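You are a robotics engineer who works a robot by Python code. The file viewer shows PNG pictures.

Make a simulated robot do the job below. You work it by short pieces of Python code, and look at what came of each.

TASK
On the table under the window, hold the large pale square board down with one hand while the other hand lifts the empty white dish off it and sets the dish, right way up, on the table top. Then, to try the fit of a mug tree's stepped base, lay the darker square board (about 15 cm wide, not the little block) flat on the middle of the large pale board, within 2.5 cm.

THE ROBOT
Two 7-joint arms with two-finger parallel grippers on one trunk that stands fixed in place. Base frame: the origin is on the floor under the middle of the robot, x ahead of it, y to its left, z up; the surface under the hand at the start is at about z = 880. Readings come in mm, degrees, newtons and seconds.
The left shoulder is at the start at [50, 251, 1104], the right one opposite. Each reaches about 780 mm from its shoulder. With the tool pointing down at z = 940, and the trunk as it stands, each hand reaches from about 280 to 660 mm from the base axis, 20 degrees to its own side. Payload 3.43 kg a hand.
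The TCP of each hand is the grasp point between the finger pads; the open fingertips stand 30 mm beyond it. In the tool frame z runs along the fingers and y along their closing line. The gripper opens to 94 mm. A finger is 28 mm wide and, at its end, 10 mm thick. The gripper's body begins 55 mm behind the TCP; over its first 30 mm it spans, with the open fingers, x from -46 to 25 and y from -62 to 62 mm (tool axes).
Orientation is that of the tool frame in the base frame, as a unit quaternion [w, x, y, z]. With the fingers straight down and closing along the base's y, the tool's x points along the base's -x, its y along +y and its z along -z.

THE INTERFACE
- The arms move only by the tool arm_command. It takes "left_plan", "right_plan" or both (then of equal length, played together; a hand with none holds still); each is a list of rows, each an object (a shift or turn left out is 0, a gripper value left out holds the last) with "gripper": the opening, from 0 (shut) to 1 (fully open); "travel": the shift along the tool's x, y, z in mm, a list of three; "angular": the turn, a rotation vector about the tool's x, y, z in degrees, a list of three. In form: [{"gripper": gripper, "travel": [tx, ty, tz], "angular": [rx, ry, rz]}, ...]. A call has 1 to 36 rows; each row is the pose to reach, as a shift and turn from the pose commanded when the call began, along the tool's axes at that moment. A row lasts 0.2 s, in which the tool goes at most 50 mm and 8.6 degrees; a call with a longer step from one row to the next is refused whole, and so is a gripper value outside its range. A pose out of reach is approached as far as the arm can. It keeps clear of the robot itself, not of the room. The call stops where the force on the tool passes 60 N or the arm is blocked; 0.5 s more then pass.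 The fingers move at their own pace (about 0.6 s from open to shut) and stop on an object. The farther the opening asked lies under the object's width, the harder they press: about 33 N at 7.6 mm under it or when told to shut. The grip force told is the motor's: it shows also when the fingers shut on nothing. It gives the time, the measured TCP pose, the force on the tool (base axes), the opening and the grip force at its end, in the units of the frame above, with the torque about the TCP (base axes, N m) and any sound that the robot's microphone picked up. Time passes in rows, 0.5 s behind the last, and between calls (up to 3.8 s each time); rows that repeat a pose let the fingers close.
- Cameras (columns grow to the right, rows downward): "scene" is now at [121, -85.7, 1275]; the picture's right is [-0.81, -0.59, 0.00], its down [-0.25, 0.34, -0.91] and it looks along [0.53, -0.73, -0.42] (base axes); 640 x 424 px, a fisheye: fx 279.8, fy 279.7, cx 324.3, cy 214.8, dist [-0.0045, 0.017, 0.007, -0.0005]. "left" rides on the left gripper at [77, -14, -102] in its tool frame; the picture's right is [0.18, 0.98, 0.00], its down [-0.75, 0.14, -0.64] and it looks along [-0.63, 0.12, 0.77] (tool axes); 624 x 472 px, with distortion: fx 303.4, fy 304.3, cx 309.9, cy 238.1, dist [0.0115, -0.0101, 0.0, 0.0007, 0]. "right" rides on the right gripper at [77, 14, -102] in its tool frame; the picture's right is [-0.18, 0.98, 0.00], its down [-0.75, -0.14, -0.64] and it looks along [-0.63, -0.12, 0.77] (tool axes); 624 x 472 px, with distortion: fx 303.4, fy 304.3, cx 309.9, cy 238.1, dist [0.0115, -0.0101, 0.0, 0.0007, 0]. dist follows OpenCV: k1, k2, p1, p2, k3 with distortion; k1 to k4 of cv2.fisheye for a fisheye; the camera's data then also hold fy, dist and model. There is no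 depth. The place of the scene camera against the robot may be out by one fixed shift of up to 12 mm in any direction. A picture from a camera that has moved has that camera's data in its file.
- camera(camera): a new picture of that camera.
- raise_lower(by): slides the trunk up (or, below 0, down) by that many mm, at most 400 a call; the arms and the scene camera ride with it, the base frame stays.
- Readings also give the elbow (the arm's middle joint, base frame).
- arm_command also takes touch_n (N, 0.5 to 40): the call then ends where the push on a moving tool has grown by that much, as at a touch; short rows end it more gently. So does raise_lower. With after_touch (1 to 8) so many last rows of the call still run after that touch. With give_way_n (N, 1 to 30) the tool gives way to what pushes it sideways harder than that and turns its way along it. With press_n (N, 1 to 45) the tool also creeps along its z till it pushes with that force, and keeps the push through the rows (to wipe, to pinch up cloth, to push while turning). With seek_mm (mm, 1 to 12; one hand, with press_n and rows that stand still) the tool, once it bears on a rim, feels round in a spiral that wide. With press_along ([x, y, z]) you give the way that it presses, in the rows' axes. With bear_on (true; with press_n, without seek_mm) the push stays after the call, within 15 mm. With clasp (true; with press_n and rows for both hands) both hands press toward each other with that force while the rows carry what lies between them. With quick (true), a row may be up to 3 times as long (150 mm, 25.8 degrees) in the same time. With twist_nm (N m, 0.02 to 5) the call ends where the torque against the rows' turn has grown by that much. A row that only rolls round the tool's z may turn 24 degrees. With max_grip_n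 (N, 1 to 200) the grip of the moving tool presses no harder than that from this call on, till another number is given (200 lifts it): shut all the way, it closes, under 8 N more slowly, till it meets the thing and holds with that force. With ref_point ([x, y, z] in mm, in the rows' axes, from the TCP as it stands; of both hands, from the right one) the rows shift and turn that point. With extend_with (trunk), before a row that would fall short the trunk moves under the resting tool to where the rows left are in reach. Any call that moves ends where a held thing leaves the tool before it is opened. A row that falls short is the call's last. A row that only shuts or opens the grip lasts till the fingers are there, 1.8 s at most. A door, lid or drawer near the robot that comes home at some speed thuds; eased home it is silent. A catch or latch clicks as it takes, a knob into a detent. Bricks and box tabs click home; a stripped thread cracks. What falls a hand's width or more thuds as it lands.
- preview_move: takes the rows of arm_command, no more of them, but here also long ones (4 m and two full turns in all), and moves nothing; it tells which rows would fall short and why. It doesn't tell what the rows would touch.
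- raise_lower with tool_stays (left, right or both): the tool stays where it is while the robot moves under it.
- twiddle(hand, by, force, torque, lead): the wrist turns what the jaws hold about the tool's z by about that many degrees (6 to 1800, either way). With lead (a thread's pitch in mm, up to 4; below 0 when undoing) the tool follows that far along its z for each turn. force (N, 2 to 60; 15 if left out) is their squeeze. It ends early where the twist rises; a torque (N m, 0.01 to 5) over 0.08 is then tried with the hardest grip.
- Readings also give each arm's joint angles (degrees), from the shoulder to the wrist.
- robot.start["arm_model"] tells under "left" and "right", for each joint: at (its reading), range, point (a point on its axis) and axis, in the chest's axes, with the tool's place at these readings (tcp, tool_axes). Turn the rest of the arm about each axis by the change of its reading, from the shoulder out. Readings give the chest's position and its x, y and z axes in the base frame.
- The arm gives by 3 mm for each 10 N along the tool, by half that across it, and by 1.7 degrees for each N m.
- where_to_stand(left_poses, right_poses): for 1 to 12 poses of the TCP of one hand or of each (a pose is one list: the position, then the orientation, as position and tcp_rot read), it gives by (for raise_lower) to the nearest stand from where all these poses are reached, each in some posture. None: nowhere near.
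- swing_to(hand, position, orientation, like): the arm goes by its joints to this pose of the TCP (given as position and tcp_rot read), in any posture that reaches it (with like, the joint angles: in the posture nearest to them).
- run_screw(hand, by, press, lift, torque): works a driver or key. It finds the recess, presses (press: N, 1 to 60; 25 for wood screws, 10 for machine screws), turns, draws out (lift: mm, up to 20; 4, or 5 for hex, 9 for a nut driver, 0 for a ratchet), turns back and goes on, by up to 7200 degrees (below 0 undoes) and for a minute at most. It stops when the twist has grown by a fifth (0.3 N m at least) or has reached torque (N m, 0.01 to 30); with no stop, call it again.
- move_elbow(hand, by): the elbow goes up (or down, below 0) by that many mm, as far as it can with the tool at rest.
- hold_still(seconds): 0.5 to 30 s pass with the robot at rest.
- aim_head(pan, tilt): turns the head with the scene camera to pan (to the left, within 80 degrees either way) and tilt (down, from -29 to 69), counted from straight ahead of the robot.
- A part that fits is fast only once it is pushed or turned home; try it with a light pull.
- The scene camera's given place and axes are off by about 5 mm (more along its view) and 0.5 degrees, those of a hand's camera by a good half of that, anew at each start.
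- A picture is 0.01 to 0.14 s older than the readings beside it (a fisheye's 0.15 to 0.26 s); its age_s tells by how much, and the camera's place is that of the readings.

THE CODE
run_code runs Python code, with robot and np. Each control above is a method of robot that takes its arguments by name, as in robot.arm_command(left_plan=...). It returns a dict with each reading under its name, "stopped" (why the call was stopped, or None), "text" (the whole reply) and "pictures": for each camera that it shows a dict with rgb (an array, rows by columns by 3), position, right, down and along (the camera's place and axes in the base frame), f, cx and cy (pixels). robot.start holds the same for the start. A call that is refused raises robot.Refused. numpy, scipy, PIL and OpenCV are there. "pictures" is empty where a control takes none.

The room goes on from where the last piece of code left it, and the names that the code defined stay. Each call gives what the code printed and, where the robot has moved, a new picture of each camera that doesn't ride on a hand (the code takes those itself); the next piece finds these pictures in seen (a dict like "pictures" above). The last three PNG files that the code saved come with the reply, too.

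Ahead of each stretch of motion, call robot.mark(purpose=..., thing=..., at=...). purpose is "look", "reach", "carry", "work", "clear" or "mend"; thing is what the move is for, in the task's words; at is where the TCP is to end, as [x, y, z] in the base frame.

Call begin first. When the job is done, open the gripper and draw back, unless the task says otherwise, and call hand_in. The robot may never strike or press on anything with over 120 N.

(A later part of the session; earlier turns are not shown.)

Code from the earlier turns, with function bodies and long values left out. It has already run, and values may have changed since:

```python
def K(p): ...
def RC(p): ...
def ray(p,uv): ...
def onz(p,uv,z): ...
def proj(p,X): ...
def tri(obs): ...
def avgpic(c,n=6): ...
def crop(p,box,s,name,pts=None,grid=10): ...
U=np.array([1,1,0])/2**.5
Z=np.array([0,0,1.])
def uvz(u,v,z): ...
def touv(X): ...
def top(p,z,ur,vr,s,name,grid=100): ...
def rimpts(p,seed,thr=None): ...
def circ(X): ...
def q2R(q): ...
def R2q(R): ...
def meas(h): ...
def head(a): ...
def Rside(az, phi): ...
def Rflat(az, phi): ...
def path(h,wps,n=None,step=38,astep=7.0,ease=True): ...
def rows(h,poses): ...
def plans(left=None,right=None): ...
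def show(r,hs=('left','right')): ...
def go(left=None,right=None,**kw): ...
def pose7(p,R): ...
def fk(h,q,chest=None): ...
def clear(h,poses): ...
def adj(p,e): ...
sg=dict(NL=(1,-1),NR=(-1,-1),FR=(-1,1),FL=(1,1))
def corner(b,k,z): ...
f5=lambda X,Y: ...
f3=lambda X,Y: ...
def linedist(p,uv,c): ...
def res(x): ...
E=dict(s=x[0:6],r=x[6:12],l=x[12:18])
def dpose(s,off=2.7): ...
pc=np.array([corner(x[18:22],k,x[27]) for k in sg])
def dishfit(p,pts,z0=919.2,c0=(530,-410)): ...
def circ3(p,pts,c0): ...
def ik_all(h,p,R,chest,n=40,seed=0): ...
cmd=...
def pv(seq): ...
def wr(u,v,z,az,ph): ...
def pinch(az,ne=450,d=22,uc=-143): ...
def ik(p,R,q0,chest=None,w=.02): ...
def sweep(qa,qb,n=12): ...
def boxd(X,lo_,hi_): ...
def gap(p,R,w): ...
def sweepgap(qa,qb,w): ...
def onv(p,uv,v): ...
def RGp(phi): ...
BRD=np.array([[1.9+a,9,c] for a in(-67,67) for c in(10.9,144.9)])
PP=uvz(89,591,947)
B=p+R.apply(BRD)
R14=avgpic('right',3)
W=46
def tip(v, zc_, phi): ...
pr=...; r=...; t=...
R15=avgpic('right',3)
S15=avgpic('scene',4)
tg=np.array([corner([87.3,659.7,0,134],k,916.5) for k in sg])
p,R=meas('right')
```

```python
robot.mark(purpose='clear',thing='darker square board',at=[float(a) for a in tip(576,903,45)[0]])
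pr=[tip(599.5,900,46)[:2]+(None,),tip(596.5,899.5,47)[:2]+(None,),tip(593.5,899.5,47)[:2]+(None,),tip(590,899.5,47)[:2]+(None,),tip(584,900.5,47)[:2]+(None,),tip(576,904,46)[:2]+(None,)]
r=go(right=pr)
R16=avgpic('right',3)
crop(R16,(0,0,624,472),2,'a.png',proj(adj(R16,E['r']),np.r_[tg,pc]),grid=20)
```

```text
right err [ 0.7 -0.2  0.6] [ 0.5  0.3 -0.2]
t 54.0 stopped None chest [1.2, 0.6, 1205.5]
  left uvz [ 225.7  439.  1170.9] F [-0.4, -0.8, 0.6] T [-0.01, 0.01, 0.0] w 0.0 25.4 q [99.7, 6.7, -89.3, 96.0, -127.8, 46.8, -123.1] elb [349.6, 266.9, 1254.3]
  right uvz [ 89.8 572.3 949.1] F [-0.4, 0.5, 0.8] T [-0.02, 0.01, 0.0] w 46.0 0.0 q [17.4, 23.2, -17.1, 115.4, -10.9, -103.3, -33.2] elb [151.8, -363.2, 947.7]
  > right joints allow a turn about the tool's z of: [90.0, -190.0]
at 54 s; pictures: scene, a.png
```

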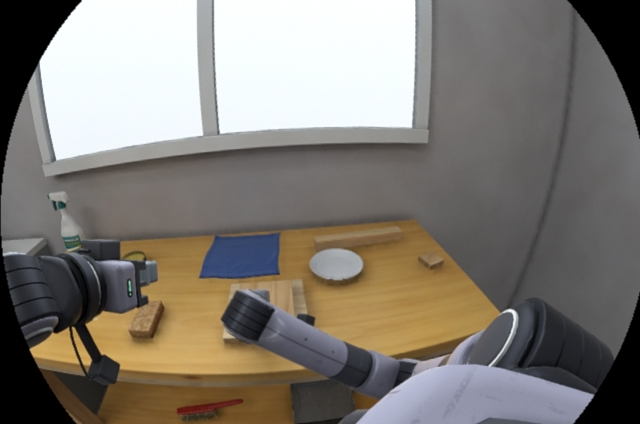

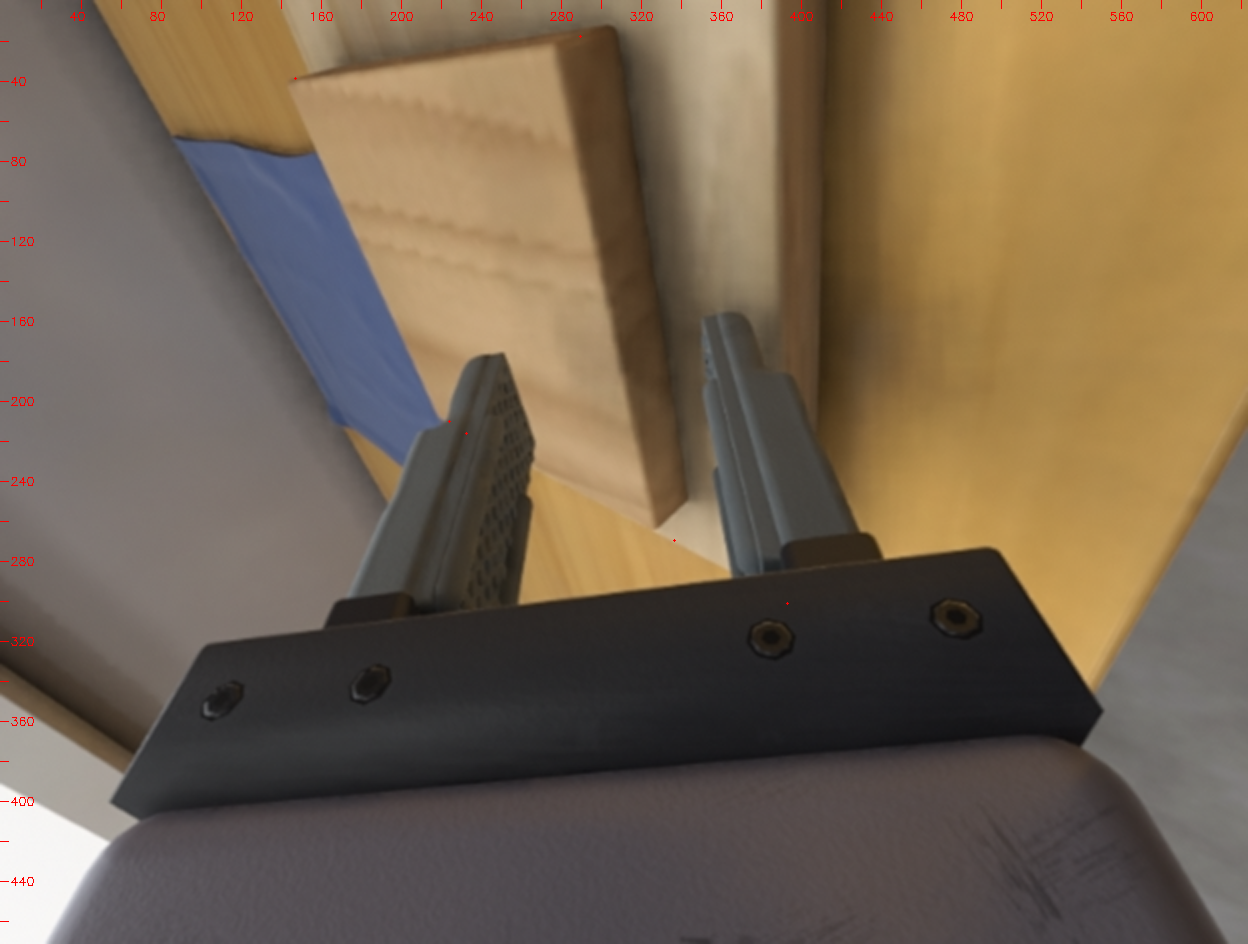

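```python
Pf=uvz(70,480,1000)
pr=path('right',[(uvz(87,545,972),RGp(38),.6),(Pf,RGp(14),1)],n=7)
pl=[(cmd['left'][0],cmd['left'][1],1.)]*7
clear('right',pr);t=robot.preview_move(**plans(pl,pr))['text'];print(t)
if 'every row' in t:
    robot.mark(purpose='clear',thing='darker square board',at=[float(a) for a in Pf])
    r=go(pl,pr)
    R17=avgpic('right',3);S17=avgpic('scene',5)
    crop(R17,(0,0,624,472),2,'a.png',proj(adj(R17,E['r']),np.r_[tg,pc]),grid=20);crop(S17,(190,230,380,360),6,'b.png',proj(adj(S17,E['s']),np.r_[tg,pc]))
    top(S17,877,(-650,800),(380,1150),1,'c.png')
print(touv(onz(adj(R16,E['r']),[(277,21),(327,264),(143.5,40)],916.5)))
```

```text
tcp [ 88.9 562.6 957.4] tipz 912 body [134.9 480.  950.1] cam [  11.9  478.9 1017.3] g 0.53
tcp [ 87.3 547.2 970.6] tipz 922 body [133.3 465.5 956.6] cam [  10.3  458.9 1023.5] g 0.59
tcp [ 84.6 529.8 980.9] tipz 929 body [130.6 449.9 958.8] cam [   7.6  436.5 1024.6] g 0.68
tcp [ 81.1 513.1 989.9] tipz 935 body [127.1 435.9 959.8] cam [   4.1  415.9 1023.9] g 0.78
tcp [ 76.7 497.5 996.6] tipz 938 body [122.7 423.8 958.8] cam [  -0.3  397.4 1020.6] g 0.88
tcp [ 72.5 486.  999.5] tipz 938 body [118.5 415.6 955.9] cam [  -4.5  384.3 1015.3] g 0.96
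tcp [  70.  480. 1000.] tipz 937 body [116.  411.6 953.1] cam [  -7.   377.6 1011.1] g 1.0
every row is in reach
left err [0.8 1.  0.5] [-0.   0.1  0.1]
right err [1.8 1.1 1.5] [0.7 0.5 0.1]
t 56.0 stopped None chest [1.3, 0.6, 1205.4]
  left uvz [ 225.8  439.3 1170.7] F [-0.9, -0.1, -0.5] T [0.01, -0.01, 0.02] w 93.3 0.0 q [99.7, 6.7, -89.3, 95.9, -127.8, 46.8, -123.1] elb [349.6, 266.9, 1254.3]
  right uvz [  72.1  480.5 1001.5] F [-0.4, 0.0, 0.3] T [0.0, 0.0, -0.02] w 93.6 0.2 q [2.5, 20.3, -35.2, 131.5, -57.2, -99.0, -28.6] elb [76.9, -345.2, 921.3]
  > left joints allow a turn about the tool's z of: [130.0, -200.0]
  > right joints allow a turn about the tool's z of: [100.0, -150.0]
[[ 20.7 600.1 916.5]
 [153.9 601.1 916.5]
 [ 20.6 732.9 916.5]]
at 56 s; pictures: scene, a.png, b.png, c.png
```

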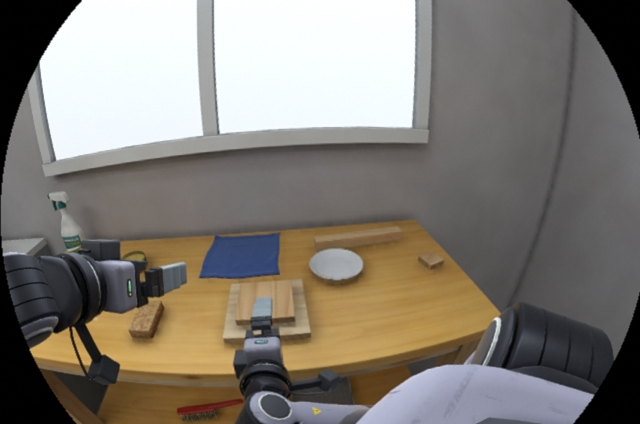

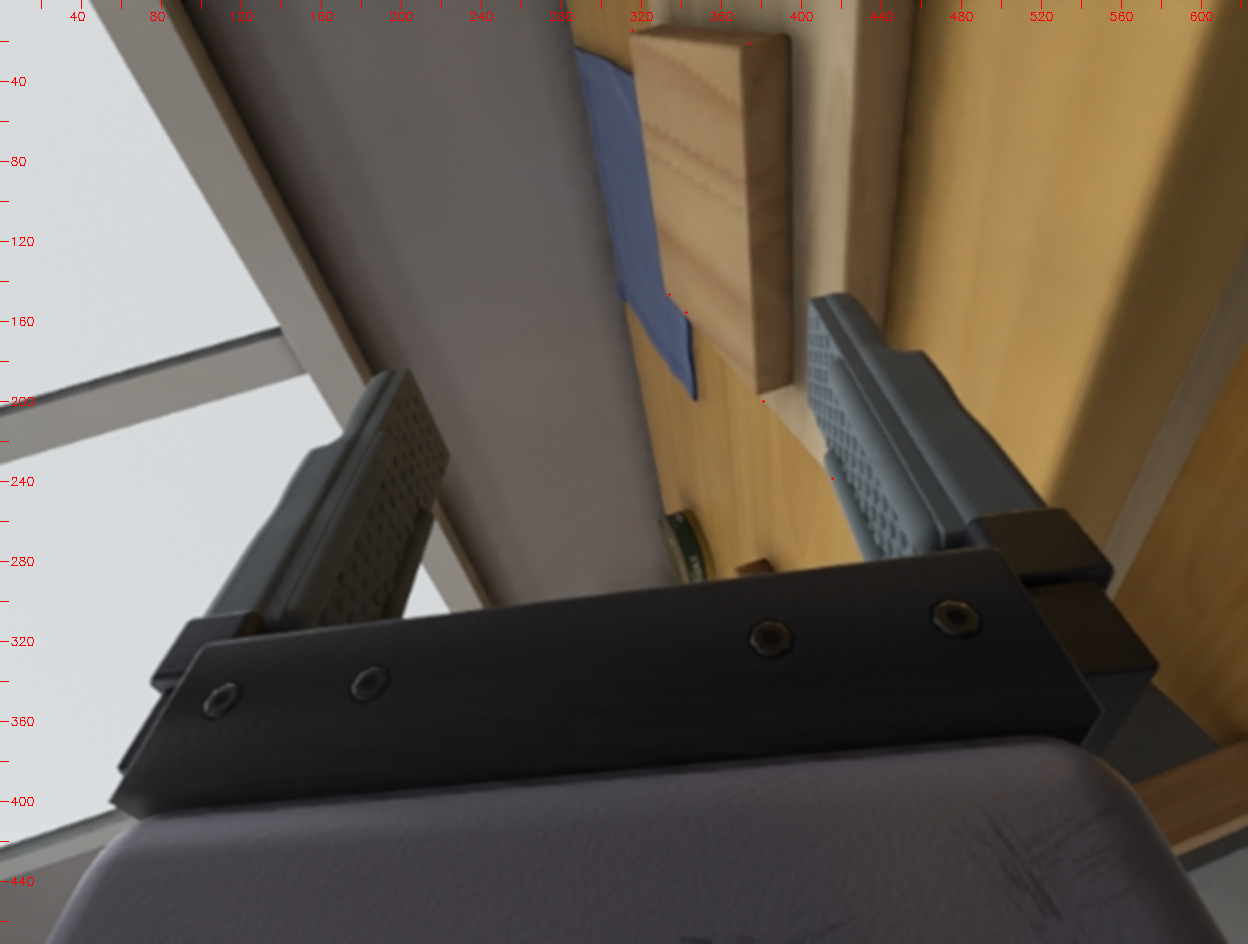

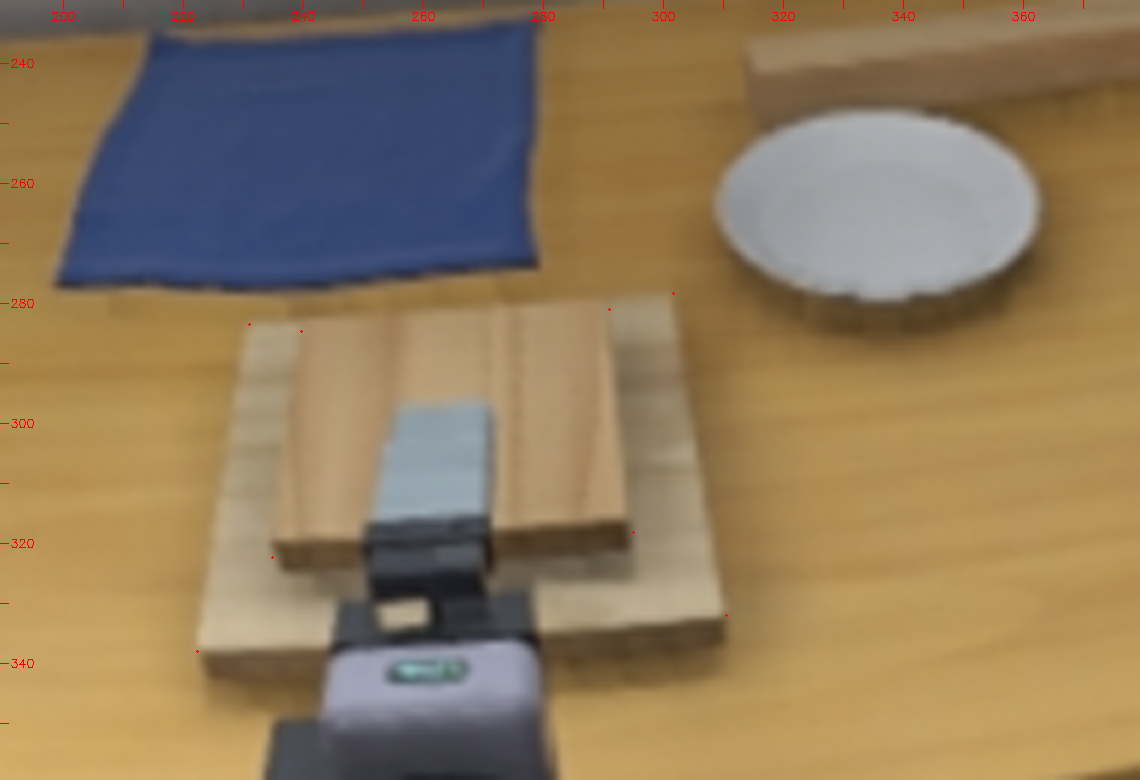

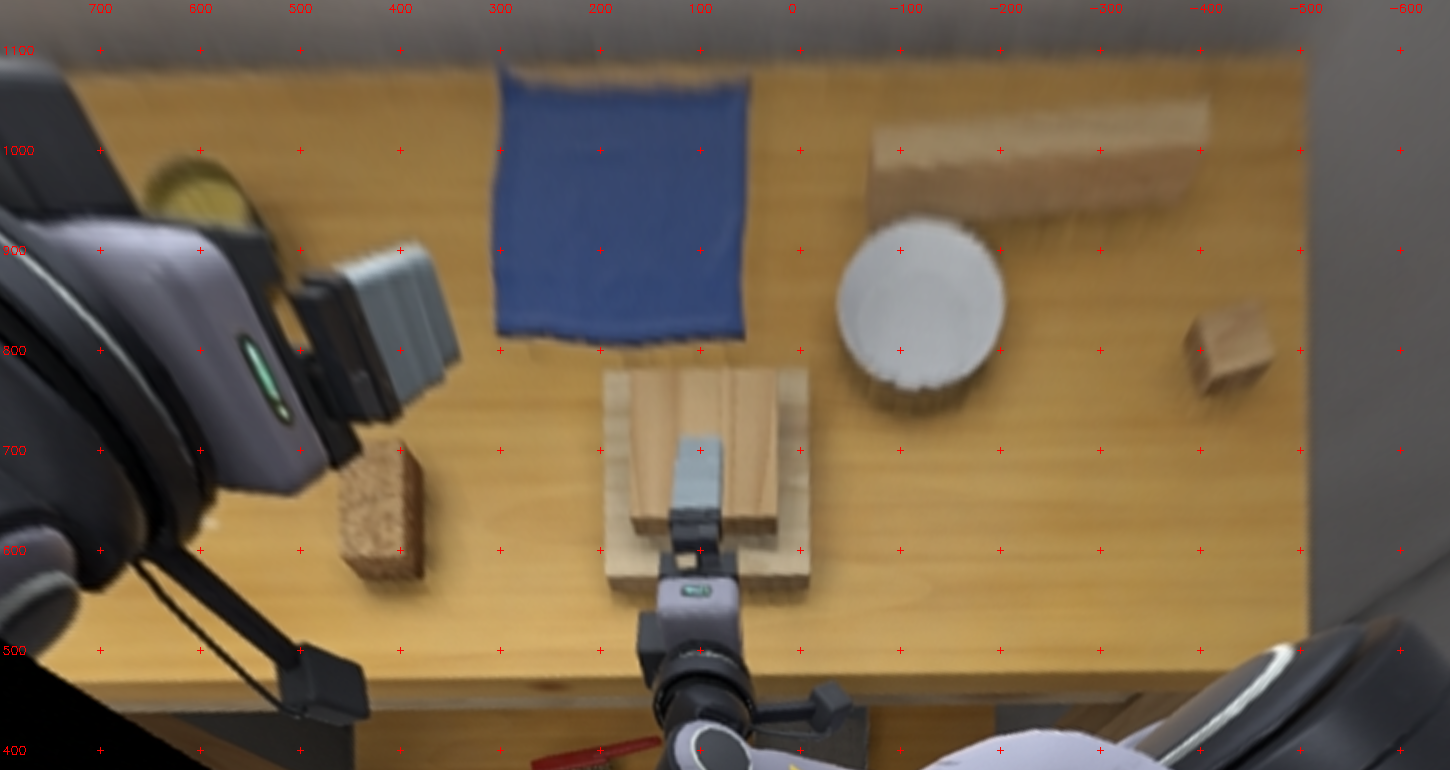

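Request:
hand_in()

```text
Handed in.
```

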